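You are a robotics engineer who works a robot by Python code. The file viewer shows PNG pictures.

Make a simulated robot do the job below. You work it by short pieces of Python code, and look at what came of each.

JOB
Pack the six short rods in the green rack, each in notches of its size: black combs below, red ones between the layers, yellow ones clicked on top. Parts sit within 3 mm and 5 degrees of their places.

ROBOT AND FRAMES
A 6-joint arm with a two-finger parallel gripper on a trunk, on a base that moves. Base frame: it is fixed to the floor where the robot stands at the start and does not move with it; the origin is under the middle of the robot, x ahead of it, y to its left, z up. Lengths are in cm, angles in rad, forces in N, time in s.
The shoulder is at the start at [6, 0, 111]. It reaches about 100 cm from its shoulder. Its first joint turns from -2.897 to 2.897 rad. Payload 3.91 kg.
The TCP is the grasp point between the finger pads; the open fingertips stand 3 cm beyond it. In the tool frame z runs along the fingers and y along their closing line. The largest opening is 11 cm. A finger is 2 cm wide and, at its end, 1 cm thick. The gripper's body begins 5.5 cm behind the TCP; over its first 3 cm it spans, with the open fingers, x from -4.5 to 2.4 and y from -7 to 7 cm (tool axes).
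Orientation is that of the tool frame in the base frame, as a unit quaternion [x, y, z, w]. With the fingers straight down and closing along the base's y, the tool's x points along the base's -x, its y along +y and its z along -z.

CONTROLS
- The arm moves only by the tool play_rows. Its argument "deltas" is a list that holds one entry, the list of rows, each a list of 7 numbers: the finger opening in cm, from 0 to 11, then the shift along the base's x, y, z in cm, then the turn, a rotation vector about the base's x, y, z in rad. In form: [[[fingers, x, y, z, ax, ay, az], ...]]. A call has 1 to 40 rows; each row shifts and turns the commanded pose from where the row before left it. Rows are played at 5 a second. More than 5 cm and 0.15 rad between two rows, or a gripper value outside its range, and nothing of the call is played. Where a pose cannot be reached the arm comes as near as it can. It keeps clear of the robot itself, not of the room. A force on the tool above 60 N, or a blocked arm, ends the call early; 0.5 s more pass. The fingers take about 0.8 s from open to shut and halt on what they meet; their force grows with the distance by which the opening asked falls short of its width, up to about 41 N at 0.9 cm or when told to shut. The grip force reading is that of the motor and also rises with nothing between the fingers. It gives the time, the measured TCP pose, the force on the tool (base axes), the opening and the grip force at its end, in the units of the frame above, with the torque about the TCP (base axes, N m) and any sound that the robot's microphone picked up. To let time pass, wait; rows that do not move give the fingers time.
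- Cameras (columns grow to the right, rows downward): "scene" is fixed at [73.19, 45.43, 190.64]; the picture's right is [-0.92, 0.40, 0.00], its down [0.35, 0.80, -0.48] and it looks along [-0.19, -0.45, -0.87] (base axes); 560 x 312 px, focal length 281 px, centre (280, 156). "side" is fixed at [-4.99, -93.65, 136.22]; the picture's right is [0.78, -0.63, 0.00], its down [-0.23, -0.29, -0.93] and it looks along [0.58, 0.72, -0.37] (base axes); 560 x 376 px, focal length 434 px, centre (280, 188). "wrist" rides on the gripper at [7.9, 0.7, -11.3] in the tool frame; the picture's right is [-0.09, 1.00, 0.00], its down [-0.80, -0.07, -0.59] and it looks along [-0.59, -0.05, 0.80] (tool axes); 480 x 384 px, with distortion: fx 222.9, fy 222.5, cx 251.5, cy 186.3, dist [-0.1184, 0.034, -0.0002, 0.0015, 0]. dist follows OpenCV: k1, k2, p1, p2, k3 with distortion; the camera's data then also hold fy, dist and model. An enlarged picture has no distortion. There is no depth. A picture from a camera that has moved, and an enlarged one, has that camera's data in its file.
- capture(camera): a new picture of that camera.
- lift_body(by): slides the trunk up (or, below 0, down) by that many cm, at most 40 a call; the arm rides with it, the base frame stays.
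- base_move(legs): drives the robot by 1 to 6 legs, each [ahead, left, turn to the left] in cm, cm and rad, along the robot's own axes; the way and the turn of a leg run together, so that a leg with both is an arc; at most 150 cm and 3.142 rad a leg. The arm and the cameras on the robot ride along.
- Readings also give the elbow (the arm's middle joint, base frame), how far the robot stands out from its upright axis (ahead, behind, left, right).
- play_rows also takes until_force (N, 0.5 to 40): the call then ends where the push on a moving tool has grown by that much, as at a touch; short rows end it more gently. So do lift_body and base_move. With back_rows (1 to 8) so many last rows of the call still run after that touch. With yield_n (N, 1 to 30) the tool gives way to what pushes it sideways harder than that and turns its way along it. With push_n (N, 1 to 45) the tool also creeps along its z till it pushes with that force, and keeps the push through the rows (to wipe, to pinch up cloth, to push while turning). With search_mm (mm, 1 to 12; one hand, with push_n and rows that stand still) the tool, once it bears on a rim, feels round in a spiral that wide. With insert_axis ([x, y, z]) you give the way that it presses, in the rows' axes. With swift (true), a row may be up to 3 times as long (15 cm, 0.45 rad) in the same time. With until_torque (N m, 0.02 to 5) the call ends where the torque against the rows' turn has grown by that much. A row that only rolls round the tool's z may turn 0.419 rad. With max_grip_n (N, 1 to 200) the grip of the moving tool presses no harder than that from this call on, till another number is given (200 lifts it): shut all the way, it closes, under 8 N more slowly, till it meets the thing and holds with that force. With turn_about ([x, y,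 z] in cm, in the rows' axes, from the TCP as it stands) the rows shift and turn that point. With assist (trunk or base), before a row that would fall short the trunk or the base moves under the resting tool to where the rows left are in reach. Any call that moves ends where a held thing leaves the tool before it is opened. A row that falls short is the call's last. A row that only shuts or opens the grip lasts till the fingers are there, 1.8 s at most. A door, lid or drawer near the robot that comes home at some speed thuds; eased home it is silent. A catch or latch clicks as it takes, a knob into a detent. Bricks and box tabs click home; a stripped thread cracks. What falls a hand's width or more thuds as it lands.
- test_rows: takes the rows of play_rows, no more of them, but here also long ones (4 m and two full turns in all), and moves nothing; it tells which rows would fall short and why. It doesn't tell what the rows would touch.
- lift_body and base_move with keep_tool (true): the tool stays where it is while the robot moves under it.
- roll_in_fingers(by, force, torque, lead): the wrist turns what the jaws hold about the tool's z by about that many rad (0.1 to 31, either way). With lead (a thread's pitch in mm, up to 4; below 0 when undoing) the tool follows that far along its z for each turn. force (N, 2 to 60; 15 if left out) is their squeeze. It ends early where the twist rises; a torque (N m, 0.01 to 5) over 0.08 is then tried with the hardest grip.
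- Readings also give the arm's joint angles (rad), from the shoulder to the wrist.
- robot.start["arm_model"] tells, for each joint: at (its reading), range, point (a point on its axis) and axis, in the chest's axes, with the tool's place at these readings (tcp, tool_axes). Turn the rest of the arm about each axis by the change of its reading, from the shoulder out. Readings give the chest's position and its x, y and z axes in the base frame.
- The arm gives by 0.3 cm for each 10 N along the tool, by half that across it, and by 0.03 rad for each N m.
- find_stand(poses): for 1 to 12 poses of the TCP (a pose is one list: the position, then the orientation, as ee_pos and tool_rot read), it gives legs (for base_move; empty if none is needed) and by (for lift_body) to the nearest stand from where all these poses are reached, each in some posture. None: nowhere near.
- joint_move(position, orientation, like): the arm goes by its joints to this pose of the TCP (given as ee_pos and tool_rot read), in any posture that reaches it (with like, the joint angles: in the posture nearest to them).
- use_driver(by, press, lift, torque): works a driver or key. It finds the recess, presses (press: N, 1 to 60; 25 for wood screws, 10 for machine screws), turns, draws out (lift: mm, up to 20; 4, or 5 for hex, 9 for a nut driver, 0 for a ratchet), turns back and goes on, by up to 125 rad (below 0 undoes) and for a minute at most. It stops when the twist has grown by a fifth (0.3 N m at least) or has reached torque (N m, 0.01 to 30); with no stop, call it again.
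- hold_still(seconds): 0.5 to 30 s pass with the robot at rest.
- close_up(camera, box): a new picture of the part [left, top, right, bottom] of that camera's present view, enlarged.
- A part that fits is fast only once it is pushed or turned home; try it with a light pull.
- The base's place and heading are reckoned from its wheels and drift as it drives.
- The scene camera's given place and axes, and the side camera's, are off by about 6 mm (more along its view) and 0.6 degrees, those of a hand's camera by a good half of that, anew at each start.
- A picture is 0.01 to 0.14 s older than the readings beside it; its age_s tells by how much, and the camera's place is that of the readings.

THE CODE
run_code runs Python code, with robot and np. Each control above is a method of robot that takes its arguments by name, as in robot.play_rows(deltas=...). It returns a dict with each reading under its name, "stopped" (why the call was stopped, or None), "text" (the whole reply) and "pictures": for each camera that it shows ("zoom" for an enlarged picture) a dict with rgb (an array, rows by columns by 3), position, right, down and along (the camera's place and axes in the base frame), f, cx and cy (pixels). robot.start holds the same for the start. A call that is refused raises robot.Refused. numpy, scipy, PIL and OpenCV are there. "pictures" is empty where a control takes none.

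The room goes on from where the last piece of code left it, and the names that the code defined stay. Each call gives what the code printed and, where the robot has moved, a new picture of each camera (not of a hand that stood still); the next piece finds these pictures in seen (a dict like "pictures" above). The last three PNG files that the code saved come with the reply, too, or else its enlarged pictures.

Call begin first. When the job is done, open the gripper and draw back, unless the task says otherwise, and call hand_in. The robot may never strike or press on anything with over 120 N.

Request:
begin()

```text
The code runs in /workdir/runs/start0.
time: 0.0
ee_pos: [20.14, 29.57, 115.9]
tool_rot: [0.0, 1.0, 0.0, 0.0]
force: [0.1, 0.0, 0.1]
ft_torque: [0.0, 0.0, 0.01]
grip_width: 10.99
grasp_force: 0.0
joint angles: [-1.321, 0.129, 0.0, 1.819, 0.0, 1.194, 1.321]
elbow: [6.05, 0.47, 154.26]
trunk travel left (down, up): [-52.5, 1.5]
robot x, y, heading: [0.47, 0.27, -0.001]
stands out: [28.0, 28.0, 36.7, 28.0]
chest position: [-0.01, 0.0, 111.03]
chest axes: [[1.0, 0.0, 0.0002], [0.0, 1.0, -0.0007], [-0.0002, 0.0007, 1.0]]
at 0 s; pictures: scene, wrist, side
```

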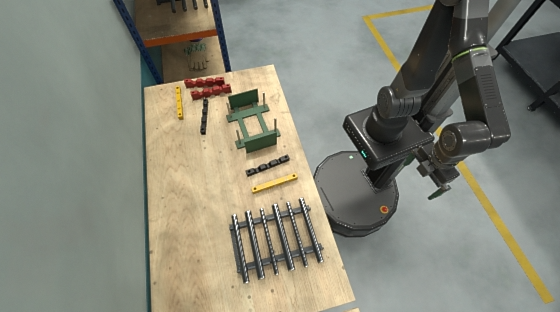

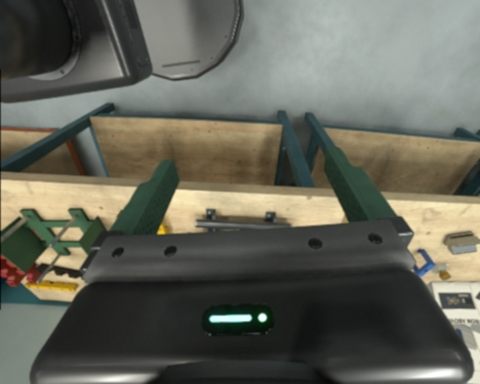

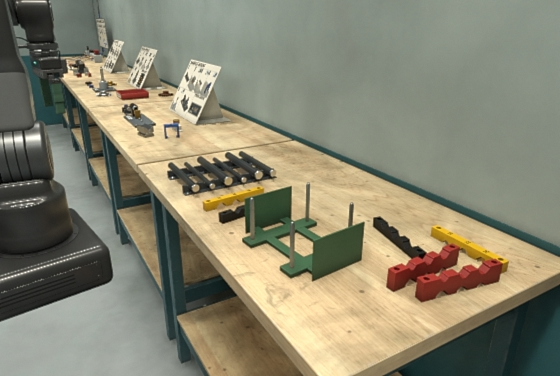

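```python
from PIL import Image
import cv2
print(robot.start.keys())
print(robot.start['arm_model'])
for k,v in robot.start['pictures'].items():
    print(k,{a:b for a,b in v.items() if a!='rgb'})
def save(p,name):
    Image.fromarray(p['rgb'] if isinstance(p,dict) else p).save(name)
r=robot.close_up(camera='side',box=[230,165,390,290]); save(r['pictures']['zoom'],'a.png'); print(r['text'], r['pictures']['zoom']['rgb'].shape)
r=robot.close_up(camera='side',box=[360,200,520,310]); save(r['pictures']['zoom'],'b.png')
r=robot.close_up(camera='side',box=[155,135,295,235]); save(r['pictures']['zoom'],'c.png')
```

```text
dict_keys(['stopped', 'text', 'time', 'ee_pos', 'tool_rot', 'force', 'ft_torque', 'grip_width', 'grasp_force', 'joint angles', 'elbow', 'trunk travel left (down, up)', 'robot x, y, heading', 'stands out', 'chest position', 'chest axes', 'pictures', 'arm_model'])
{'at': [-1.32121, 0.12933, 0.0, 1.81898, 0.0, 1.19328, 1.32121], 'range': [[-2.86234, 2.86234], [-1.46608, 2.05949], [0.0, 0.0], [0.03491, 2.6529], [-2.86234, 2.86234], [-2.00713, 2.00713], [-3.00197, 3.00197]], 'point': [[6.02, -0.06, -17.99], [6.03, -0.08, 0.01], [6.44, 1.52, 12.8], [6.18, 0.46, 43.3], [8.37, 9.06, 34.41], [20.3, 29.51, 25.4], [20.3, 29.51, 18.4]], 'axis': [[-0.0002, 0.0007, -1.0], [-0.969, 0.247, 0.0004], [0.0, 0.0, 0.0], [-0.969, 0.247, 0.0004], [0.2296, 0.901, -0.368], [-0.969, 0.247, 0.0004], [-0.0002, 0.0007, -1.0]], 'slides': [False, False, False, False, False, False, False], 'tcp': [20.29, 29.52, 4.9], 'tool_axes': [[-1.0, 0.0001, 0.0002], [0.0001, 1.0, 0.0007], [-0.0002, 0.0007, -1.0]]}
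scene {'position': array([ 73.19,  45.43, 190.64]), 'right': array([-0.9186,  0.3952,  0.    ]), 'down': array([ 0.3457,  0.8036, -0.4846]), 'along': array([-0.1915, -0.4451, -0.8748]), 'f': 280.7, 'cx': 280.0, 'cy': 156.0, 'age_s': 0.02}
wrist {'position': array([ 12.57,  30.41, 127.11]), 'right': array([ 0.0867,  0.9962, -0.0016]), 'down': array([ 0.8015, -0.0687,  0.594 ]), 'along': array([ 0.5917, -0.0528, -0.8044]), 'f': 222.9, 'cx': 251.5, 'cy': 186.3, 'fy': 222.5, 'dist': array([-0.1184,  0.034 , -0.0002,  0.0015,  0.    ]), 'model': 'radial', 'age_s': 0.042}
side {'position': array([ -4.99, -93.65, 136.22]), 'right': array([ 0.7783, -0.6279,  0.    ]), 'down': array([-0.2338, -0.2898, -0.9281]), 'along': array([ 0.5827,  0.7223, -0.3724]), 'f': 433.9, 'cx': 280.0, 'cy': 188.0, 'age_s': 0.024}
3.01 times; it has an f, cx and cy of its own (376, 560, 3)
at 0 s; pictures: a.png, b.png, c.png
```

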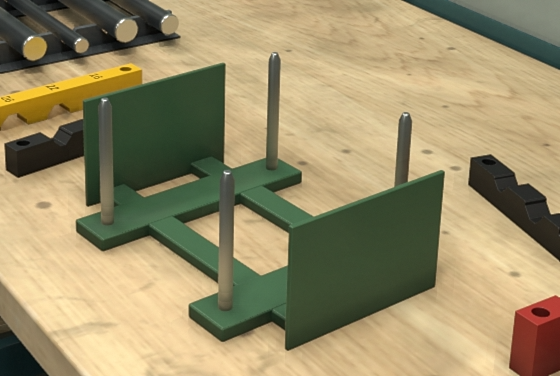

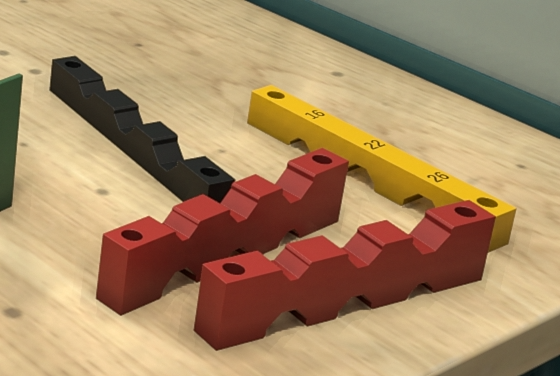

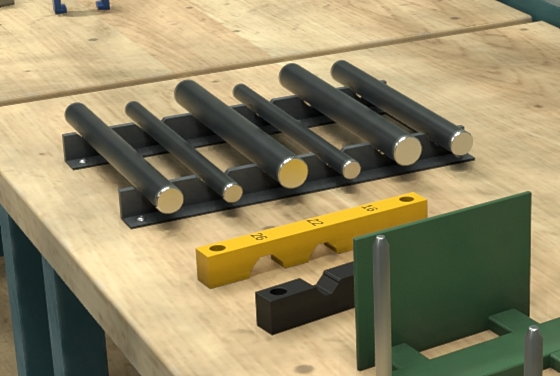

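```python
r=robot.close_up(camera='scene',box=[160,65,300,160]); save(r['pictures']['zoom'],'a.png'); za=r['pictures']['zoom']; print({a:b for a,b in za.items() if a!='rgb'})
r=robot.close_up(camera='scene',box=[210,135,330,210]); save(r['pictures']['zoom'],'b.png'); zb=r['pictures']['zoom']
r=robot.close_up(camera='scene',box=[200,190,350,290]); save(r['pictures']['zoom'],'c.png'); zc=r['pictures']['zoom']
```

```text
{'position': array([ 73.19,  45.43, 190.64]), 'right': array([-0.9186,  0.3952,  0.    ]), 'down': array([ 0.3457,  0.8036, -0.4846]), 'along': array([-0.1915, -0.4451, -0.8748]), 'f': 921.9, 'cx': 444.2, 'cy': 298.9, 'age_s': 0.02}
at 0 s; pictures: a.png, b.png, c.png
```

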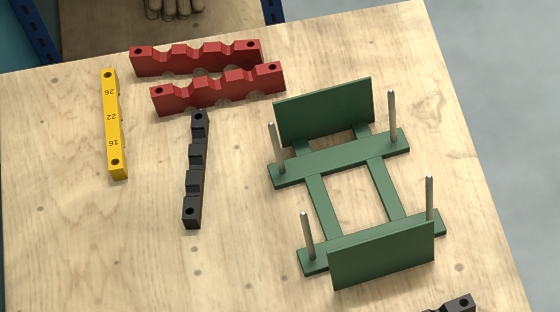

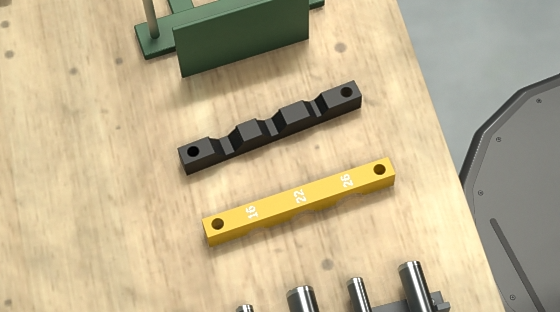

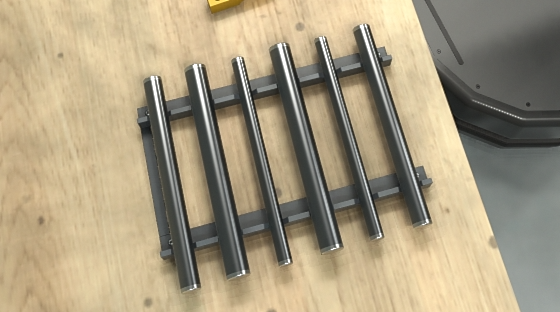

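```python
from scipy.spatial.transform import Rotation as Rot
np.set_printoptions(precision=3,suppress=True,linewidth=150)
def ray(p,u,v):
    if 'dist' in p and p.get('dist') is not None:
        K=np.array([[p['f'],0,p['cx']],[0,p.get('fy',p['f']),p['cy']],[0,0,1]])
        xy=cv2.undistortPointsIter(np.array([[[u,v]]],float),K,np.array(p['dist'],float),None,None,(3,100,1e-9))[0,0]
    else:
        xy=np.array([(u-p['cx'])/p['f'],(v-p['cy'])/p.get('fy',p['f'])])
    d=np.array(p['along'])+xy[0]*np.array(p['right'])+xy[1]*np.array(p['down'])
    return np.array(p['position'],float),d/np.linalg.norm(d)
def onz(p,u,v,z):
    o,d=ray(p,u,v); return o+d*(z-o[2])/d[2]
def tri(*obs):
    A=np.zeros((3,3));b=np.zeros(3);L=[]
    for p,u,v in obs:
        o,d=ray(p,u,v);M=np.eye(3)-np.outer(d,d);A+=M;b+=M@o;L.append((o,M))
    x=np.linalg.solve(A,b)
    return x,[round(float(np.linalg.norm(M@(x-o))),2) for o,M in L]
def proj(p,X):
    X=np.atleast_2d(np.array(X,float))-np.array(p['position'])
    c=np.stack([X@np.array(p['right']),X@np.array(p['down']),X@np.array(p['along'])],1)
    x=c[:,0]/c[:,2];y=c[:,1]/c[:,2]
    if p.get('dist') is not None:
        k1,k2,p1,p2,k3=p['dist'];r2=x*x+y*y;s=1+k1*r2+k2*r2**2+k3*r2**3
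        x,y=x*s+2*p1*x*y+p2*(r2+2*x*x),y*s+p1*(r2+2*y*y)+2*p2*x*y
    return np.stack([p['cx']+p['f']*x,p['cy']+p.get('fy',p['f'])*y],1)
sa=robot.close_up(camera='side',box=[230,165,390,290])['pictures']['zoom']
sb=robot.close_up(camera='side',box=[360,200,520,310])['pictures']['zoom']
sc=robot.close_up(camera='side',box=[155,135,295,235])['pictures']['zoom']
print('pins')
for a,b in [((272,122),(405,114)),((391,91),(227,171)),((302,213),(275,53)),((429,177),(105,99))]:
    print(tri((za,*a),(sa,*b)))
print('red')
for a,b in [((138,51),(466,212)),((250,44),(233,269)),((159,90),(322,159)),((272,67),(131,235))]:
    print(tri((za,*a),(sb,*b)))
print('black,yellow')
for a,b in [((198,116),(210,172)),((189,211),(73,64)),((107,75),(487,202)),((115,162),(276,95))]:
    print(tri((za,*a),(sb,*b)))
for a,b in [((379,169),(218,248)),((217,224),(405,198)),((346,92),(278,292))]:
    print(tri((zb,*a),(sc,*b)))
print('rods')
for a,b in [((361,27),(169,200)),((321,39),(233,193)),((279,46),(292,173)),((238,60),(351,169)),((195,67),(407,151)),((152,78),(462,141))]:
    print(tri((zc,*a),(sc,*b)))
```

```text
pins
(array([ 62.856, -34.944,  97.241]), [0.04, 0.04])
(array([ 46.672, -33.771,  97.143]), [0.11, 0.11])
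(array([ 63.843, -19.796,  97.31 ]), [0.16, 0.16])
(array([ 47.431, -18.733,  97.212]), [0.21, 0.21])
red
(array([ 76.014, -61.942,  89.821]), [0.05, 0.05])
(array([ 60.411, -56.728,  89.748]), [0.06, 0.06])
(array([ 75.079, -53.259,  89.906]), [0.0, 0.0])
(array([ 58.824, -51.079,  89.789]), [0.08, 0.08])
black,yellow
(array([ 71.211, -48.059,  88.063]), [0.05, 0.05])
(array([ 76.795, -32.493,  88.195]), [0.12, 0.12])
(array([ 81.399, -60.959,  88.015]), [0.01, 0.01])
(array([ 84.05 , -44.65 ,  88.104]), [0.03, 0.03])
(array([48.924,  4.   , 88.311]), [0.38, 0.38])
(array([65.34 ,  3.236, 88.426]), [0.37, 0.37])
(array([48.406, -5.039, 88.216]), [0.38, 0.38])
rods
(array([50.463, 14.046, 88.566]), [0.44, 0.44])
(array([55.639, 13.326, 88.101]), [0.32, 0.32])
(array([60.75 , 12.419, 88.879]), [0.39, 0.39])
(array([65.99 , 11.813, 88.158]), [0.3, 0.3])
(array([71.073, 10.841, 88.872]), [0.32, 0.32])
(array([76.278, 10.049, 88.814]), [0.28, 0.28])
at 0 s; pictures: 008_zoom.png, 009_zoom.png, 010_zoom.png
```

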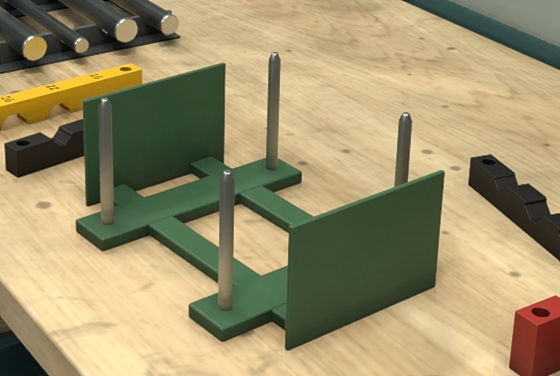

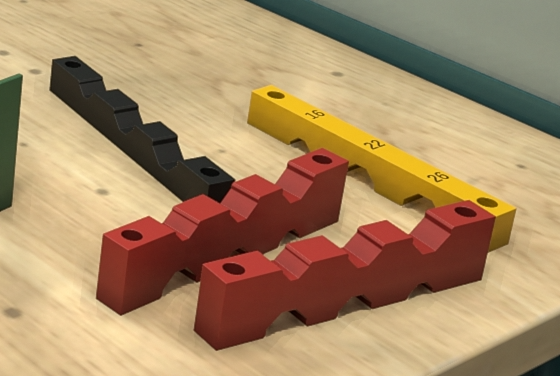

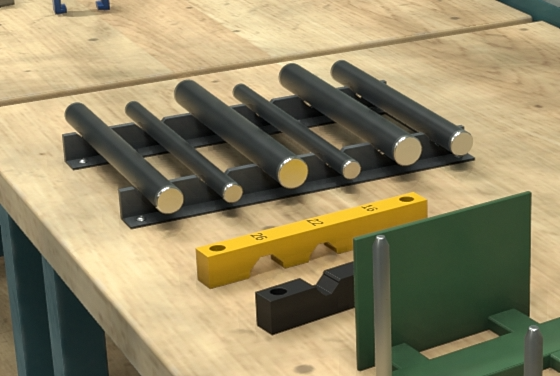

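```python
S=robot.start['pictures']['scene']; D=robot.start['pictures']['side']
print('table corner', onz(S,273,65,86), onz(S,355,299,86), onz(S,145,88,86))
print('side edge', onz(D,137,165,86), onz(D,314,375,86))
print('plate corners')
for a,b in [((274,104),(443,171)),((372,78),(291,224)),((329,253),(225,63)),((434,221),(84,99))]:
    print(tri((za,*a),(sa,*b)))
print('pin bases')
for a,b in [((388,139),(226,306)),((309,259),(272,167)),((426,222),(107,221))]:
    print(tri((za,*a),(sa,*b)))
print('plate bottom', tri((za,333,290),(sa,224,160)))
def qdown(yaw):
    # tool x = (-cos yaw, -sin yaw), fingers down
    return (Rot.from_euler('z',yaw)*Rot.from_quat([0,1,0,0])).as_quat()
poses=[[82.7,-52.8,89,*qdown(-0.16-np.pi/2+np.pi)],[78,21,90,*qdown(np.pi/2)],[55,-27,105,*qdown(0)],[68,-59,90,*qdown(-0.3)],[52,24,90,*qdown(np.pi/2)]]
poses=[[float(x) for x in p] for p in poses]
print(robot.find_stand(poses=poses)['text'])
```

```text
table corner [ 32.269 -58.886  86.   ] [48.858 51.949 86.   ] [ 96.199 -69.217  86.   ]
side edge [47.621 53.123 86.   ] [ 30.311 -58.006  86.   ]
plate corners
(array([ 61.447, -39.925,  94.87 ]), [0.05, 0.05])
(array([ 47.664, -38.932,  94.923]), [0.01, 0.01])
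(array([ 62.639, -14.62 ,  95.07 ]), [0.0, 0.0])
(array([ 48.9  , -13.702,  95.138]), [0.21, 0.21])
pin bases
(array([ 47.046, -34.125,  86.732]), [0.6, 0.6])
(array([ 64.176, -19.731,  86.768]), [0.37, 0.37])
(array([ 47.583, -18.937,  86.83 ]), [0.55, 0.55])
plate bottom (array([ 62.889, -14.681,  85.87 ]), [0.23, 0.23])
legs: None
by: None
at 0 s; pictures: scene, wrist, side
```

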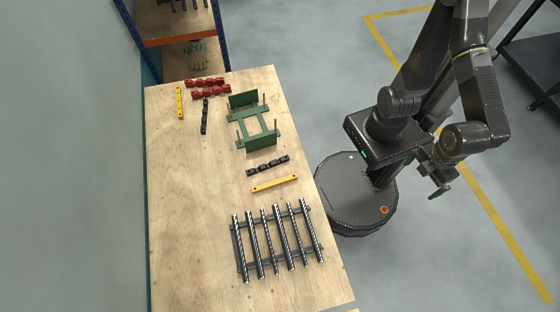

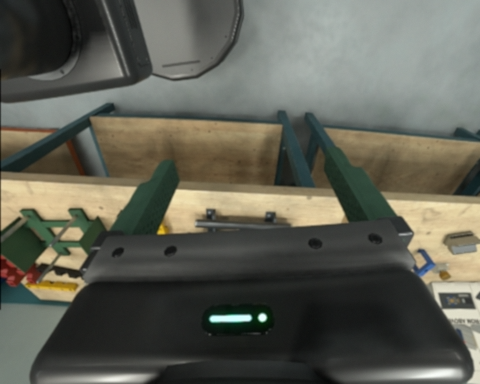

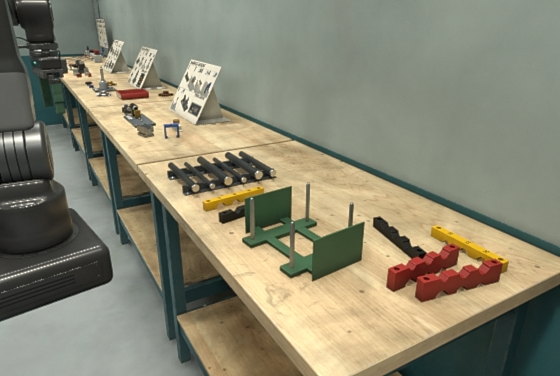

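```python
AM=robot.start['arm_model']
from scipy.optimize import least_squares
at=np.array(AM['at']);PT=np.array(AM['point']);AX=np.array(AM['axis']);RG=np.array(AM['range'])
def fk(q):
    p=np.array(AM['tcp'],float);R=np.array(AM['tool_axes']).T
    for i in range(6,-1,-1):
        if i==2: continue
        r=Rot.from_rotvec(AX[i]/np.linalg.norm(AX[i])*(q[i]-at[i])).as_matrix()
        p=PT[i]+r@(p-PT[i]);R=r@R
    return p,R
def Rdown(yaw): return Rot.from_quat(qdown(yaw)).as_matrix()
def ik(p,R,chest,q0=None,head=0):
    Rc=Rot.from_euler('z',head).as_matrix()
    p=Rc.T@(np.array(p,float)-np.array(chest));R=Rc.T@R
    idx=[0,1,3,4,5,6]
    if q0 is None:
        a=np.arctan2(p[1],p[0]-6); yaw=np.arctan2(-R[1,0],-R[0,0])
        q0=np.array([-a,0.6,0,1.2,0,1.3,np.clip((a-yaw+np.pi)%(2*np.pi)-np.pi,-2.9,2.9)])
    def f(x):
        q=np.zeros(7);q[idx]=x;pp,RR=fk(q)
        return np.r_[pp-p,30*Rot.from_matrix(RR@R.T).as_rotvec()]
    s=least_squares(f,np.clip(q0[idx],RG[idx,0]+1e-3,RG[idx,1]-1e-3),bounds=(RG[idx,0],RG[idx,1]))
    q=np.zeros(7);q[idx]=s.x
    return q,float(np.linalg.norm(s.fun))
print(ik([20.14,29.57,115.9],Rdown(0),[0,0,111]))
P=dict(y2=([82.7,-52.8,89],1.41),b2=([74,-40.3,89],1.23),r2=([68.2,-59.3,90],-0.32),rodfar=([78,21,90],1.42),rodnear=([52,24,90],1.42),rack=([55,-27,105],0),rack2=([55,-27,90],1.5))
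for ch in [(0,0,111),(4,-20,111),(5,-18,111),(3,-30,111)]:
    print(ch)
    for k,(p,y) in P.items():
        q,e=ik(p,Rdown(y),ch);print('  ',k,q,round(e,2))
```

```text
(array([-1.326,  0.129,  0.   ,  1.819, -0.   ,  1.194,  1.326]), 1.0835970133196588e-14)
(0, 0, 111)
   y2 [ 0.519  1.578  0.     0.035 -0.02   1.315 -1.927] 11.58
   b2 [ 0.452  1.567  0.     0.049 -0.001  1.525 -1.682] 0.0
   r2 [ 0.678  1.563  0.     0.035 -0.01   1.439 -0.358] 5.62
   rodfar [-0.372  1.371  0.     0.455 -0.001  1.315 -1.048] 0.0
   rodnear [-0.608  0.928  0.     1.491 -0.001  0.723 -0.811] 0.0
   rack [ 0.386  0.745  0.     1.286 -0.001  1.11  -0.385] 0.0
   rack2 [ 0.386  0.982  0.     1.353 -0.001  0.806 -1.885] 0.0
(4, -20, 111)
   y2 [ 0.34   1.574  0.     0.035 -0.001  1.523 -1.751] 0.53
   b2 [ 0.209  1.187  0.     0.903 -0.001  1.051 -1.439] 0.0
   r2 [ 0.5    1.239  0.     0.751 -0.001  1.151 -0.18 ] 0.0
   rodfar [-0.626  1.562  0.     0.035 -0.001  1.54  -0.794] 0.29
   rodnear [-0.917  1.06   0.     1.168 -0.001  0.915 -0.503] 0.0
   rack [ 0.009  0.554  0.     1.626 -0.001  0.961 -0.008] 0.0
   rack2 [ 0.009  0.85   0.     1.697 -0.001  0.594 -1.508] 0.0
(5, -18, 111)
   y2 [ 0.369  1.574  0.     0.035 -0.001  1.524 -1.779] 0.48
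   b2 [ 0.241  1.181  0.     0.917 -0.001  1.043 -1.471] 0.0
   r2 [ 0.532  1.246  0.     0.734 -0.001  1.161 -0.212] 0.0
   rodfar [-0.612  1.47   0.     0.236 -0.001  1.435 -0.808] 0.0
   rodnear [-0.91   1.025  0.     1.249 -0.001  0.867 -0.51 ] 0.0
   rack [ 0.054  0.543  0.     1.645 -0.001  0.954 -0.054] 0.0
   rack2 [ 0.054  0.843  0.     1.717 -0.001  0.581 -1.553] 0.0
(3, -30, 111)
   y2 [ 0.214  1.463  0.     0.28  -0.001  1.399 -1.624] 0.0
   b2 [ 0.057  1.162  0.     0.963 -0.001  1.017 -1.286] 0.0
   r2 [ 0.36   1.15   0.     0.953 -0.001  1.037 -0.04 ] 0.0
   rodfar [-0.72   1.563  0.     0.035 -0.01   1.439 -0.699] 5.58
   rodnear [-0.994  1.215  0.     0.808 -0.001  1.12  -0.426] 0.0
   rack [-0.209  0.565  0.     1.608 -0.001  0.969  0.209] 0.0
   rack2 [-0.209  0.857  0.     1.679 -0.001  0.606 -1.29 ] 0.0
at 0 s; pictures: none, as the robot has not moved
```

```python
r=robot.base_move(legs=[[0,-17,0],[3.5,0,0]])
print(r['text'])
```

```text
time: 2.3
ee_pos: [23.7, 12.37, 115.84]
tool_rot: [0.0, 1.0, -0.001, 0.0]
force: [1.0, 0.9, 0.3]
ft_torque: [-0.02, 0.01, 0.0]
grip_width: 10.99
grasp_force: 0.0
joint angles: [-1.321, 0.129, 0.0, 1.819, 0.0, 1.194, 1.321]
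elbow: [9.64, -17.0, 154.16]
trunk travel left (down, up): [-52.5, 1.5]
robot x, y, heading: [3.25, -17.49, -0.003]
stands out: [28.0, 28.0, 36.7, 28.0]
chest position: [3.45, -17.4, 111.02]
chest axes: [[1.0, 0.0005, 0.0], [-0.0005, 1.0, -0.0007], [0.0, 0.0007, 1.0]]
at 2 s; pictures: scene, wrist, side
```

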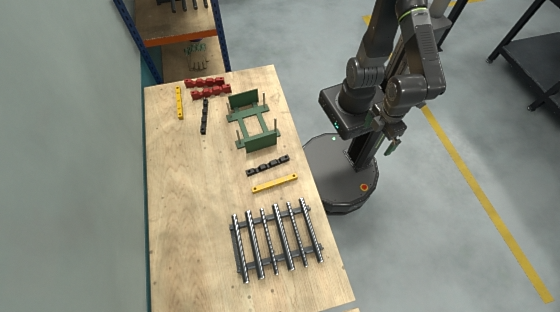

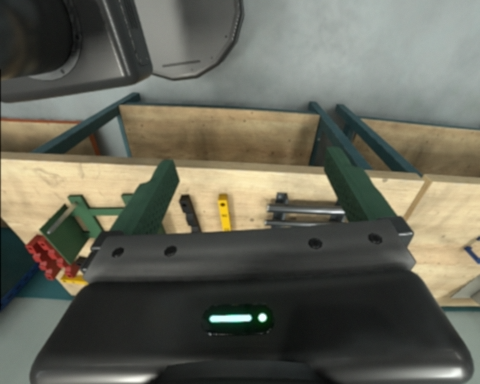

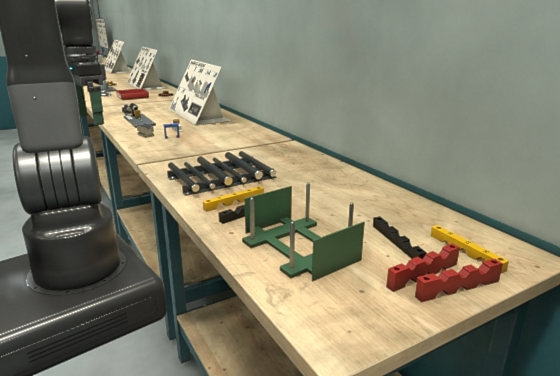

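```python
ST={'r':r,'grip':11.0}
def upd(r):
    if 'ee_pos' in r: ST['r']=r
    return r
def pos(): return np.array(ST['r']['ee_pos'],float)
def rot(): return Rot.from_quat(ST['r']['tool_rot'])
def yaw_of(R=None):
    M=(R or rot()).as_matrix(); return float(np.arctan2(-M[1,0],-M[0,0]))
def RD(yaw): return Rot.from_quat(qdown(yaw))
def brief(r=None):
    r=r or ST['r']
    M=Rot.from_quat(r['tool_rot']).as_matrix()
    print('t',r['time'],'pos',np.array(r['ee_pos']),'yaw %.4f'%np.arctan2(-M[1,0],-M[0,0]),'z-ax',M[:2,2].round(4),'F',r['force'],'T',r['ft_torque'],'w',r['grip_width'],'gf',r['grasp_force'],'stop',r['stopped'])
    ex=[l for l in r['text'].split('\n') if not any(l.startswith(k) for k in ['time','ee_pos','tool_rot','force:','ft_torque','grip_width','grasp_force','joint angles','elbow','trunk travel','robot x','stands out','chest'])]
    if ex: print('   ',ex)
def mkrows(dp,dr,g,step=3.0,astep=0.12,ease=True):
    n=max(1,int(np.ceil(max(np.linalg.norm(dp)/step,np.linalg.norm(dr)/astep))))
    w=np.ones(n)
    if ease and n>=3:
        w=np.r_[0.5,np.ones(n-1),0.5]
    w=w/w.sum()
    return [[float(g),*map(float,dp*k),*map(float,dr*k)] for k in w]
def play(rows,**kw):
    r=None
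    for i in range(0,len(rows),40):
        r=upd(robot.play_rows(deltas=[rows[i:i+40]],**kw))
        if r['stopped']: break
    return r
def go(p=None,R=None,g=None,step=3.0,astep=0.12,quiet=False,via=None,**kw):
    if g is not None: ST['grip']=g
    if isinstance(R,(int,float)): R=RD(R)
    p0=pos();R0=rot()
    dp=np.zeros(3) if p is None else np.array(p,float)-p0
    dr=np.zeros(3) if R is None else (R*R0.inv()).as_rotvec()
    r=play(mkrows(dp,dr,ST['grip'],step,astep),**kw)
    if not quiet or r['stopped']: brief(r)
    return r
def cap(cam='wrist'):
    r=robot.capture(camera=cam); return r['pictures'][cam]
def zoom(box,cam='wrist'):
    return robot.close_up(camera=cam,box=[int(b) for b in box])['pictures']['zoom']
go([45,5,118],0.0)
go([60,-27,116],0.0)
print(ST['r']['joint angles'], ST['r']['pictures'].keys())
```

```text
t 5.2 pos [ 44.81   4.83 118.02] yaw -0.0000 z-ax [ 0.    -0.002] F [0.7, -0.6, -0.9] T [0.0, 0.0, -0.01] w 10.99 gf 0.0 stop None
    ["joints allow a turn about the tool's z of: [2.269, -3.665]"]
t 9.0 pos [ 60.14 -26.88 115.98] yaw -0.0000 z-ax [-0.002  0.   ] F [1.2, -0.4, 0.4] T [0.02, -0.03, -0.03] w 10.99 gf 0.0 stop None
    ["joints allow a turn about the tool's z of: [2.967, -2.793]"]
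[0.058, 0.532, 0.0, 1.297, -0.002, 1.312, -0.058] dict_keys([])
at 9 s; pictures: scene, wrist, side
```

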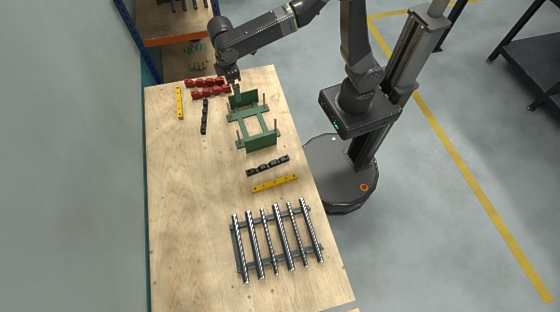

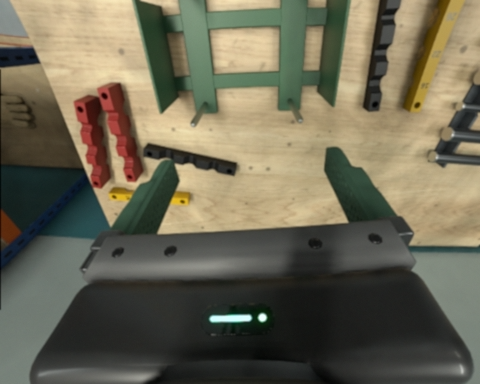

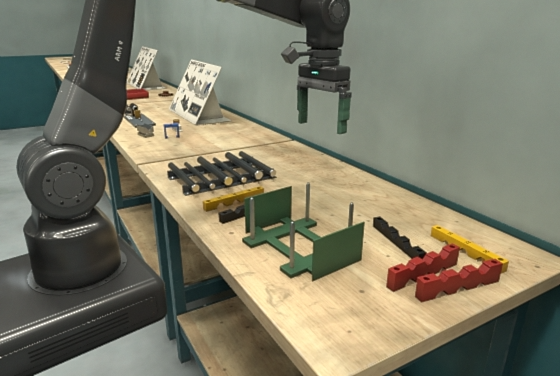

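```python
z1=zoom([250,10,390,150],'side');save(z1,'a.png')
z2=zoom([120,0,360,150]);save(z2,'b.png');print({a:b for a,b in z2.items() if a!='rgb'},z2['rgb'].shape)
z3=zoom([60,70,250,215]);save(z3,'c.png');print({a:b for a,b in z3.items() if a!='rgb'},z3['rgb'].shape)
r=robot.capture(camera='wrist');print(r['text']); print({a:b for a,b in r['pictures']['wrist'].items() if a!='rgb'})
```

```text
{'position': array([ 52.59, -26.04, 127.28]), 'right': array([ 0.088,  0.996, -0.002]), 'down': array([ 0.801, -0.07 ,  0.594]), 'along': array([ 0.592, -0.054, -0.804]), 'f': 404.0, 'cx': 265.0, 'cy': 408.5, 'age_s': 0.033} (384, 480, 3)
{'position': array([ 52.59, -26.04, 127.28]), 'right': array([ 0.088,  0.996, -0.002]), 'down': array([ 0.801, -0.07 ,  0.594]), 'along': array([ 0.592, -0.054, -0.804]), 'f': 506.8, 'cx': 483.3, 'cy': 302.9, 'age_s': 0.033} (384, 480, 3)
taken
{'position': array([ 52.59, -26.04, 127.28]), 'right': array([ 0.088,  0.996, -0.002]), 'down': array([ 0.801, -0.07 ,  0.594]), 'along': array([ 0.592, -0.054, -0.804]), 'f': 222.9, 'cx': 251.5, 'cy': 186.3, 'fy': 222.5, 'dist': array([-0.118,  0.034, -0.   ,  0.002,  0.   ]), 'model': 'radial', 'age_s': 0.033}
at 9 s; pictures: a.png, b.png, c.png
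```

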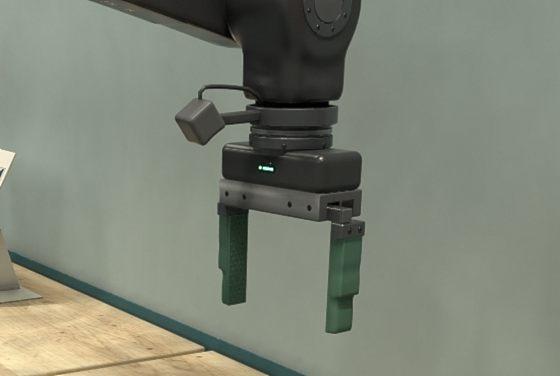

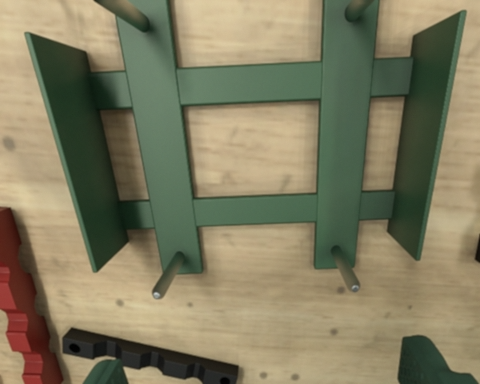

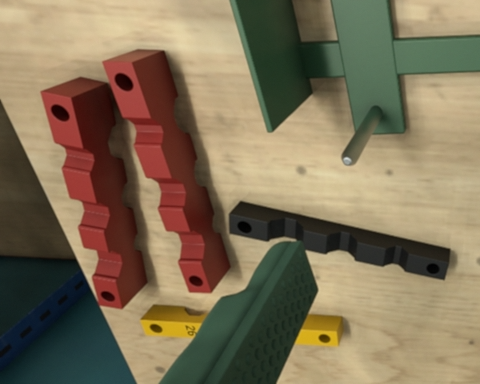

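```python
CAL=[]
def grab(boxes=([130,0,370,192],)):
    r=robot.capture(camera='wrist')
    d=dict(pos=pos(),rot=rot(),full=r['pictures']['wrist'],z=[zoom(b) for b in boxes],q=ST['r']['joint angles'])
    return d
BX=([90,0,270,144],[230,0,410,144])
def tiltR(yaw,t): return RD(yaw)*Rot.from_euler('y',t)
for p,R in [([55,-27,110],RD(0)),([55,-27,110],RD(-0.8)),([55,-27,110],RD(-1.6)),([55,-27,110],RD(-2.4)),([55,-27,117],RD(-1.2)),([55,-27,110],RD(0.8)),([55,-27,110],RD(1.6)),([55,-27,110],RD(2.4)),([55,-27,117],RD(1.2)),([48,-27,110],RD(0))]:
    go(p,R,astep=0.14,quiet=True); brief()
    CAL.append(grab(BX))
def sheet(ims,name,cols=3,scale=1.0):
    ims=[i['rgb'] if isinstance(i,dict) else i for i in ims]
    h=max(i.shape[0] for i in ims);w=max(i.shape[1] for i in ims);rows=(len(ims)+cols-1)//cols
    o=np.zeros((rows*h,cols*w,3),np.uint8)
    for k,i in enumerate(ims): o[k//cols*h:k//cols*h+i.shape[0],k%cols*w:k%cols*w+i.shape[1]]=i
    if scale!=1: o=cv2.resize(o,None,fx=scale,fy=scale,interpolation=cv2.INTER_AREA if scale<1 else cv2.INTER_CUBIC)
    save(o,name)
sheet([c['full'] for c in CAL],'a.png',4,0.7)
```

```text
t 10.1 pos [ 55.17 -27.16 110.26] yaw -0.0000 z-ax [0. 0.] F [-1.0, 0.6, 0.0] T [-0.01, -0.02, 0.0] w 10.99 gf 0.0 stop None
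    ["joints allow a turn about the tool's z of: [2.967, -2.793]"]
t 11.9 pos [ 54.92 -26.89 109.87] yaw -0.8056 z-ax [0.003 0.003] F [0.4, -0.3, 1.0] T [-0.02, 0.01, -0.04] w 10.99 gf 0.1 stop None
    ["joints allow a turn about the tool's z of: [2.269, -3.665]"]
t 13.7 pos [ 54.97 -26.86 109.97] yaw -1.5934 z-ax [-0.004  0.004] F [0.1, -0.4, 0.7] T [-0.01, 0.02, 0.01] w 10.99 gf 0.1 stop None
    ["joints allow a turn about the tool's z of: [1.396, -4.538]"]
t 15.5 pos [ 55.   -27.12 110.21] yaw -2.4032 z-ax [-0.004 -0.006] F [-0.2, 0.1, 0.1] T [0.01, -0.02, 0.02] w 10.99 gf 0.0 stop None
    ["joints allow a turn about the tool's z of: [0.524, -5.236]"]
t 17.9 pos [ 55.06 -27.08 116.71] yaw -1.1910 z-ax [ 0.002 -0.001] F [0.4, 0.0, 0.7] T [-0.02, 0.01, -0.01] w 10.99 gf 0.1 stop None
    ["joints allow a turn about the tool's z of: [1.745, -4.014]"]
t 21.8 pos [ 54.97 -26.9  109.96] yaw 0.7930 z-ax [-0.    -0.004] F [-0.1, 0.1, -0.1] T [-0.02, -0.01, 0.04] w 10.99 gf 0.0 stop None
    ["joints allow a turn about the tool's z of: [3.84, -2.094]"]
t 23.8 pos [ 55.15 -27.07 110.05] yaw 1.6019 z-ax [-0.003  0.003] F [0.7, 0.8, -0.7] T [-0.01, 0.01, -0.01] w 10.99 gf 0.2 stop None
    ["joints allow a turn about the tool's z of: [4.538, -1.222]"]
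t 25.5 pos [ 54.98 -26.99 110.03] yaw 2.3962 z-ax [-0.005 -0.002] F [-1.0, 0.6, -0.9] T [-0.03, -0.01, -0.06] w 10.99 gf 0.1 stop None
    ["joints allow a turn about the tool's z of: [5.411, -0.524]"]
t 27.7 pos [ 54.96 -26.94 116.93] yaw 1.2010 z-ax [ 0.001 -0.009] F [-1.1, -0.1, 0.0] T [0.0, 0.01, 0.0] w 10.99 gf 0.0 stop None
    ["joints allow a turn about the tool's z of: [4.189, -1.745]"]
t 30.6 pos [ 48.11 -27.17 110.09] yaw -0.0000 z-ax [0.002 0.   ] F [-0.7, 0.0, -0.2] T [0.04, 0.0, -0.01] w 10.99 gf 0.0 stop None
    ["joints allow a turn about the tool's z of: [2.967, -2.793]"]
at 31 s; pictures: scene, wrist, side, a.png
```

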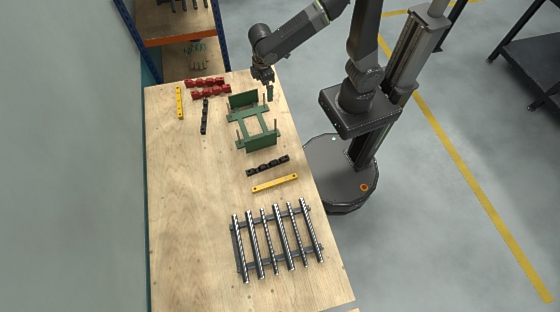

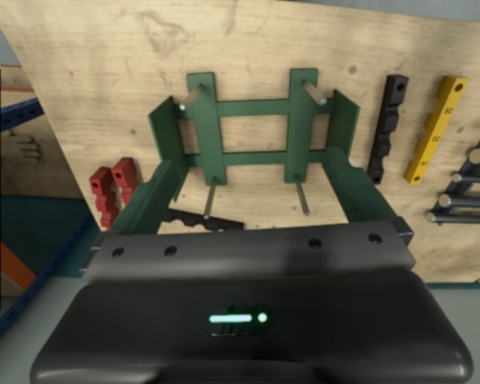

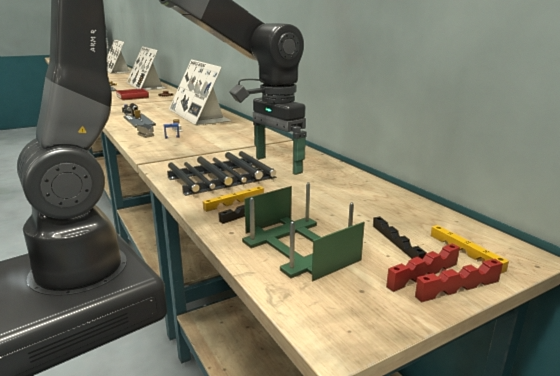

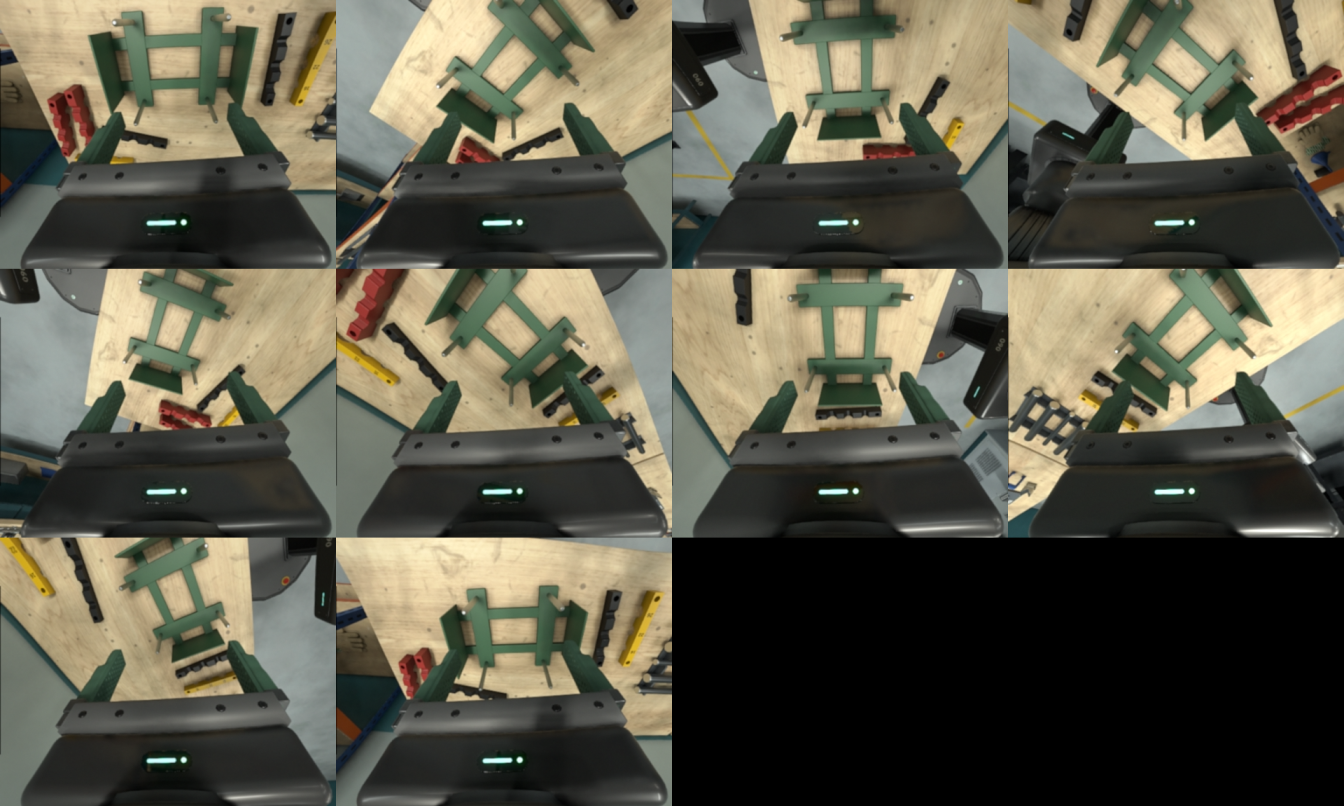

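```python
def camR(p): return np.stack([p['right'],p['down'],p['along']],1)
for c in CAL:
    R=c['rot'].as_matrix();p=c['full']
    print(R.T@(p['position']-c['pos']),Rot.from_matrix(R.T@camR(p)).as_rotvec().round(4))
def ortho(p,x0,x1,y0,y1,z,res=0.05):
    # picture rows: x increasing downward, cols: y increasing to the right
    xs=np.arange(x0,x1,res);ys=np.arange(y0,y1,res)
    X,Y=np.meshgrid(xs,ys,indexing='ij')
    P3=np.stack([X.ravel(),Y.ravel(),np.full(X.size,z)],1)
    uv=proj(p,P3).astype(np.float32)
    dep=(P3-p['position'])@p['along']; uv[dep<=0.1]=-1e4
    uv=uv.reshape(*X.shape,2)
    im=cv2.remap(p['rgb'],uv[...,0],uv[...,1],cv2.INTER_CUBIC)
    h,w=p['rgb'].shape[:2]
    m=(uv[...,0]>2)&(uv[...,0]<w-3)&(uv[...,1]>2)&(uv[...,1]<h-3)
    im[~m]=0
    return im,m
ims=[]
for c in CAL[:9]:
    a,ma=ortho(c['z'][0],30,85,-55,0,86,0.125);b,mb=ortho(c['z'][1],30,85,-55,0,86,0.125)
    a[mb]=b[mb];ims.append(a)
sheet(ims,'a.png',3)
```

```text
[  7.79   0.84 -11.17] [-0.48  -0.526  1.596]
[  7.827   0.79  -11.099] [-0.481 -0.526  1.597]
[  7.757   0.748 -11.221] [-0.483 -0.528  1.596]
[  7.851   0.77  -11.084] [-0.482 -0.527  1.597]
[  7.759   0.867 -11.182] [-0.482 -0.527  1.599]
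[  7.749   0.541 -11.355] [-0.482 -0.526  1.598]
[  7.746   0.534 -11.311] [-0.481 -0.524  1.597]
[  7.908   0.588 -11.175] [-0.481 -0.525  1.596]
[  7.861   0.552 -11.311] [-0.483 -0.525  1.599]
[  7.948   0.69  -11.156] [-0.482 -0.527  1.599]
at 31 s; pictures: a.png
```

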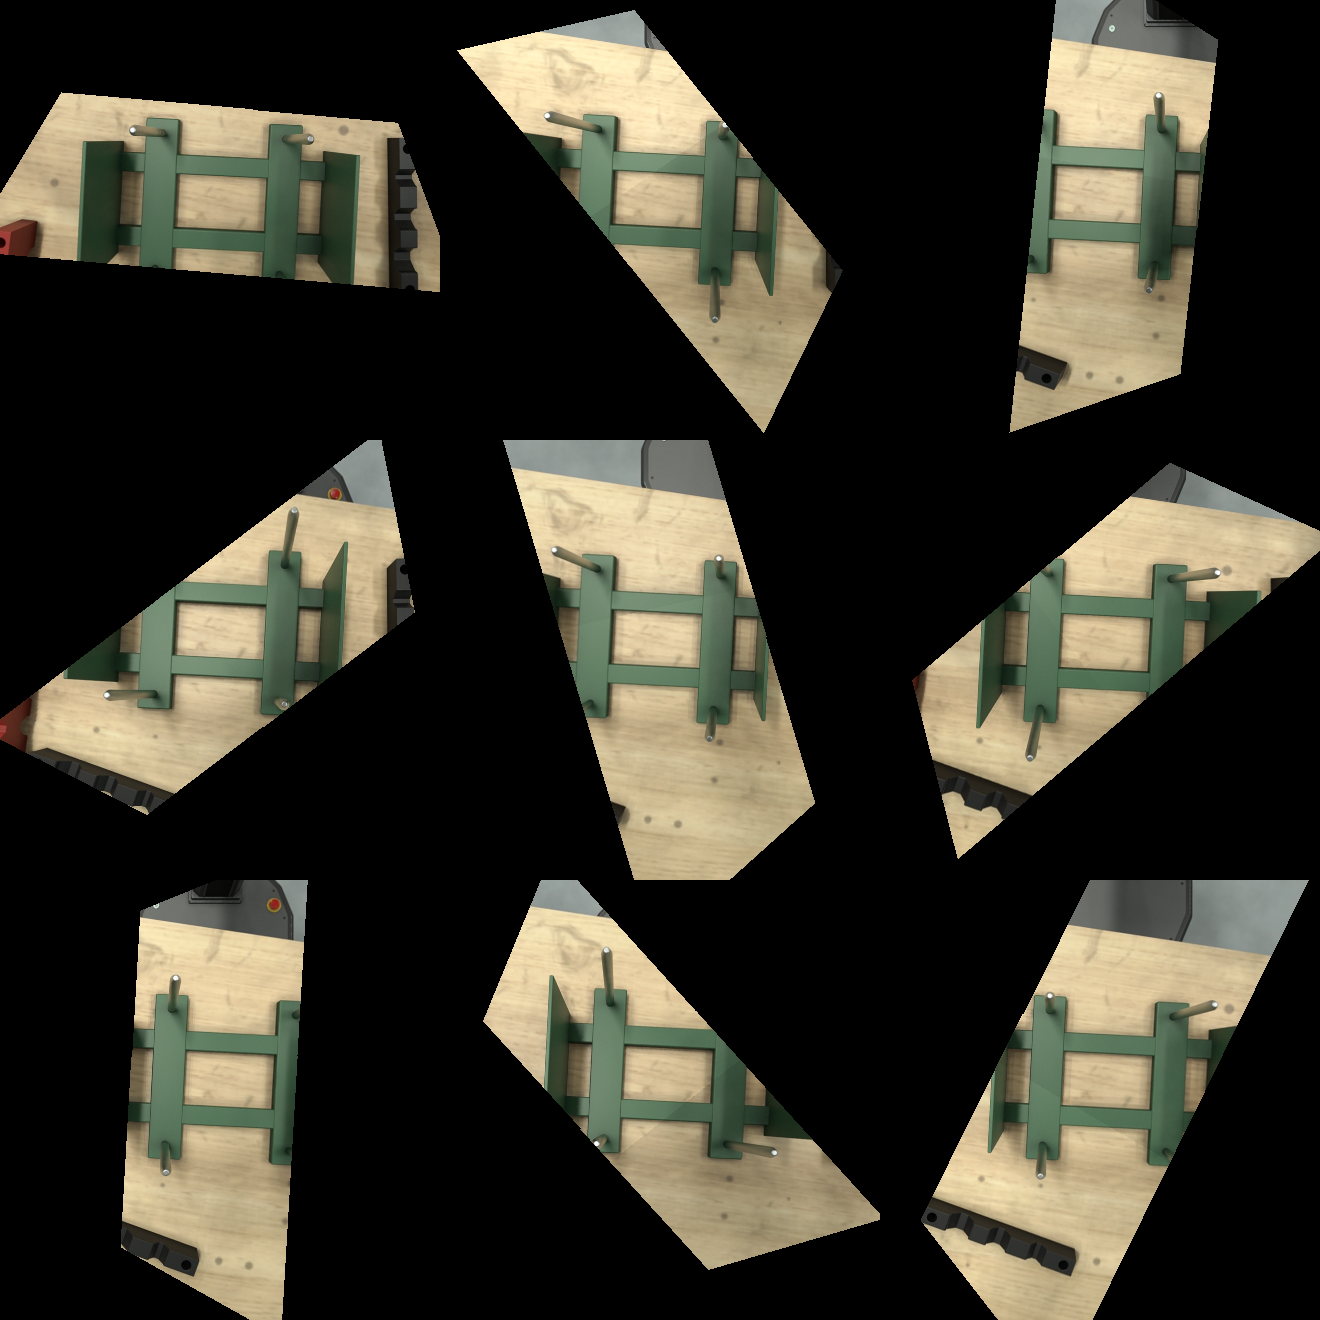

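```python
X0,X1,Y0,Y1,RES=34,85,-58,4,0.06
def prep(p,z=86):
    im,m=ortho(p,X0,X1,Y0,Y1,z,RES)
    f=im.astype(np.float32)
    wood=(f[...,0]>110)&(f[...,0]>f[...,1]+2)&(f[...,0]>f[...,2]+18)&(f[...,1]>0.72*f[...,0])&(f[...,2]>0.5*f[...,0])&m
    wood=cv2.morphologyEx(wood.astype(np.uint8),cv2.MORPH_CLOSE,np.ones((5,5),np.uint8))
    wood=cv2.erode(wood,np.ones((13,13),np.uint8))>0
    g=np.log(f.mean(2)+5);w=wood.astype(np.float32)
    hp=cv2.GaussianBlur(g,(0,0),1.5)-cv2.GaussianBlur(g*w,(0,0),9)/(cv2.GaussianBlur(w,(0,0),9)+1e-4)
    hp[~wood]=0
    return hp.astype(np.float32),wood
def matchpair(A,B,H=22,Sr=22,stride=22):
    (a,ma),(b,mb)=A,B;out=[]
    both=cv2.erode((ma&mb).astype(np.uint8),np.ones((2*H+1,2*H+1),np.uint8))
    for i in range(H+Sr,a.shape[0]-H-Sr,stride):
        for j in range(H+Sr,a.shape[1]-H-Sr,stride):
            if not both[i,j]: continue
            c=cv2.matchTemplate(b[i-H-Sr:i+H+Sr+1,j-H-Sr:j+H+Sr+1],a[i-H:i+H+1,j-H:j+H+1],cv2.TM_CCOEFF_NORMED)
            k=np.unravel_index(c.argmax(),c.shape)
            if c[k]<0.8 or min(k)<1 or max(k)>2*Sr-1: continue
            dy=c[k[0]-1,k[1]]-2*c[k]+c[k[0]+1,k[1]];dx=c[k[0],k[1]-1]-2*c[k]+c[k[0],k[1]+1]
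            if dy>-0.012 or dx>-0.012: continue
            si=0.5*(c[k[0]-1,k[1]]-c[k[0]+1,k[1]])/dy;sj=0.5*(c[k[0],k[1]-1]-c[k[0],k[1]+1])/dx
            out.append((X0+i*RES,Y0+j*RES,X0+(i+k[0]-Sr+si)*RES,Y0+(j+k[1]-Sr+sj)*RES))
    return out
def camdir(p,X):
    d=(np.array(X)-p['position'])@camR(p);return d/np.linalg.norm(d,axis=-1,keepdims=True)
def allmatches(CAL):
    V=[(n,p,prep(p)) for n,c in enumerate(CAL) for p in c['z']]
    M=[]
    for i,(n,p,A) in enumerate(V):
        for (m,q,B) in V[i+1:]:
            if m==n: continue
            for x,y,x2,y2 in matchpair(A,B):
                M.append((n,m,camdir(p,[x,y,86]),camdir(q,[x2,y2,86]),x2-x,y2-y))
    return M
import time;t=time.time()
M=allmatches(CAL);print(len(M),time.time()-t)
from collections import defaultdict
dd=defaultdict(list)
for m in M: dd[m[:2]].append(m[4:])
for k,v in dd.items(): print(k,len(v),np.median(v,0),np.std(v,0))
```

```text
2868 7.79276704788208
(0, 1) 31 [-0.352 -0.286] [0.013 0.018]
(0, 2) 28 [-0.893 -0.322] [0.007 0.016]
(0, 3) 21 [-1.26  -0.041] [0.01  0.037]
(0, 4) 38 [-0.356 -0.471] [0.019 0.029]
(0, 5) 42 [0.034 0.436] [0.007 0.021]
(0, 6) 41 [-0.233  0.874] [0.017 0.015]
(0, 7) 21 [-0.795  0.773] [0.014 0.022]
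(0, 8) 44 [-0.182  0.658] [0.024 0.025]
(0, 9) 45 [-0.072  0.026] [0.021 0.031]
(1, 2) 72 [-0.547 -0.044] [0.028 0.029]
(1, 3) 29 [-0.902  0.244] [0.015 0.024]
(1, 4) 138 [ 0.008 -0.189] [0.008 0.016]
(1, 5) 38 [0.382 0.713] [0.021 0.021]
(1, 6) 76 [0.111 1.155] [0.028 0.033]
(1, 7) 85 [-0.443  1.051] [0.027 0.044]
(1, 8) 60 [0.173 0.942] [0.04  0.022]
(1, 9) 102 [0.261 0.279] [0.011 0.021]
(2, 3) 58 [-0.372  0.266] [0.017 0.03 ]
(2, 4) 156 [ 0.528 -0.16 ] [0.03  0.031]
(2, 5) 54 [0.923 0.744] [0.012 0.035]
(2, 6) 132 [0.668 1.19 ] [0.016 0.039]
(2, 7) 65 [0.072 1.054] [0.025 0.032]
(2, 8) 122 [0.713 0.974] [0.03  0.046]
(2, 9) 66 [0.843 0.345] [0.017 0.017]
(3, 4) 51 [ 0.903 -0.428] [0.018 0.017]
(3, 5) 17 [1.271 0.461] [0.012 0.029]
(3, 6) 49 [1.044 0.926] [0.019 0.025]
(3, 7) 32 [0.454 0.8  ] [0.012 0.038]
(3, 8) 63 [1.094 0.697] [0.035 0.038]
(3, 9) 21 [1.195 0.055] [0.014 0.025]
(4, 5) 54 [0.376 0.897] [0.031 0.024]
(4, 7) 101 [-0.463  1.234] [0.026 0.031]
(4, 8) 123 [0.178 1.128] [0.055 0.024]
(4, 9) 99 [0.254 0.474] [0.014 0.019]
(4, 6) 5 [0.166 1.18 ] [0.019 0.062]
(5, 6) 64 [-0.262  0.452] [0.013 0.022]
(5, 7) 23 [-0.839  0.321] [0.029 0.016]
(5, 8) 92 [-0.224  0.235] [0.017 0.042]
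(5, 9) 73 [-0.077 -0.41 ] [0.013 0.02 ]
(6, 7) 58 [-0.577 -0.11 ] [0.038 0.034]
(6, 8) 138 [ 0.058 -0.219] [0.019 0.031]
(6, 9) 71 [ 0.179 -0.851] [0.014 0.018]
(7, 8) 49 [ 0.624 -0.111] [0.051 0.059]
(7, 9) 36 [ 0.676 -0.743] [0.015 0.022]
(8, 9) 85 [ 0.141 -0.66 ] [0.019 0.034]
at 31 s; pictures: none, as the robot has not moved
```

```python
I=np.array([m[0] for m in M]);J=np.array([m[1] for m in M]);DA=np.array([m[2] for m in M]);DB=np.array([m[3] for m in M])
def orth(R):
    u,s,v=np.linalg.svd(R);return u@v
CP=np.array([c['full']['position'] for c in CAL]);CR=np.array([orth(camR(c['full'])) for c in CAL])
TP=np.array([c['pos'] for c in CAL]);TR=np.array([c['rot'].as_matrix() for c in CAL])
t0=np.mean([TR[i].T@(CP[i]-TP[i]) for i in range(len(CAL))],0);R0=Rot.from_matrix([TR[i].T@CR[i] for i in range(len(CAL))]).mean().as_matrix()
print(t0,R0)
def resid(P_,R_,z):
    a=np.einsum('nij,nj->ni',R_[I],DA);b=np.einsum('nij,nj->ni',R_[J],DB)
    A=P_[I]+a*((z-P_[I][:,2])/a[:,2])[:,None];B=P_[J]+b*((z-P_[J][:,2])/b[:,2])[:,None]
    return (A-B)[:,:2].ravel()
for name,(P0,RR0) in dict(cam=(CP,CR),tool=(TP+TR@t0,TR@R0)).items():
    def f(x):
        return np.r_[resid(P0+RR0@x[:3],RR0@Rot.from_rotvec(x[3:6]).as_matrix(),x[6]),x[:3]*0.1]
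    s=least_squares(f,np.r_[np.zeros(6),86],loss='soft_l1',f_scale=0.03)
    print(name,s.x.round(4),'rms',np.sqrt(np.mean(s.fun**2)), 'tool-frame dt',R0@s.x[:3])
# free poses
N=len(CAL)
def f(x):
    d=x[7:].reshape(N,6)
    P_=CP+CR@x[:3]+d[:,:3];R_=Rot.from_rotvec(d[:,3:]).as_matrix()@CR@Rot.from_rotvec(x[3:6]).as_matrix()
    return np.r_[resid(P_,R_,x[6])/0.05,x[:3]/0.35,x[3:6]/0.006,(d[:,:3]/0.06).ravel(),(d[:,3:]/0.001).ravel()]
s=least_squares(f,np.r_[np.zeros(6),86,np.zeros(6*N)],loss='soft_l1',f_scale=2)
print(s.x[:7].round(4),R0@s.x[:3],np.sqrt(np.mean(s.fun[:2*len(M)]**2))*0.05)
d=s.x[7:].reshape(N,6)
print(np.c_[d[:,:3],d[:,3:]*1000,(TP+TR@t0-CP)])
```

```text
[  7.82    0.692 -11.206] [[-0.088 -0.801 -0.592]
 [ 0.996 -0.071 -0.052]
 [-0.    -0.594  0.804]]
cam [  0.525   7.892 -11.564   0.006  -0.009   0.001  99.371] rms 0.10058319836494575 tool-frame dt [  0.478   0.567 -13.991]
tool [ 0.629  5.007 -6.799  0.013 -0.015  0.005 94.819] rms 0.09037619595302808 tool-frame dt [-0.041  0.626 -8.444]
[ 0.149  0.258  0.159 -0.     0.001 -0.    89.849] [-0.314  0.122 -0.025] 0.01848799062183291
[[-0.013 -0.009 -0.02  -0.164  0.041 -0.552 -0.03  -0.148  0.036]
 [ 0.011 -0.045  0.135 -0.861  0.31   0.76  -0.066 -0.074  0.107]
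 [ 0.024 -0.032  0.023 -0.098 -1.208 -1.239 -0.054  0.064 -0.014]
 [ 0.058  0.064  0.063  0.247 -0.862  0.482 -0.075  0.037  0.122]
 [-0.144  0.057 -0.598  0.693  2.299 -0.007 -0.185 -0.009  0.024]
 [-0.023 -0.002 -0.02   0.855  0.362 -0.17  -0.157  0.055 -0.149]
 [-0.122 -0.047 -0.015 -0.106  0.424 -0.019 -0.156 -0.078 -0.104]
 [-0.031  0.011  0.117 -0.151  0.009 -1.213 -0.135 -0.017  0.032]
 [ 0.041  0.006 -0.822  0.195 -0.163  1.09  -0.115  0.089 -0.106]
 [ 0.771  0.001  0.041 -0.566 -1.451  0.75   0.128  0.002  0.051]]
at 31 s; pictures: none, as the robot has not moved
```

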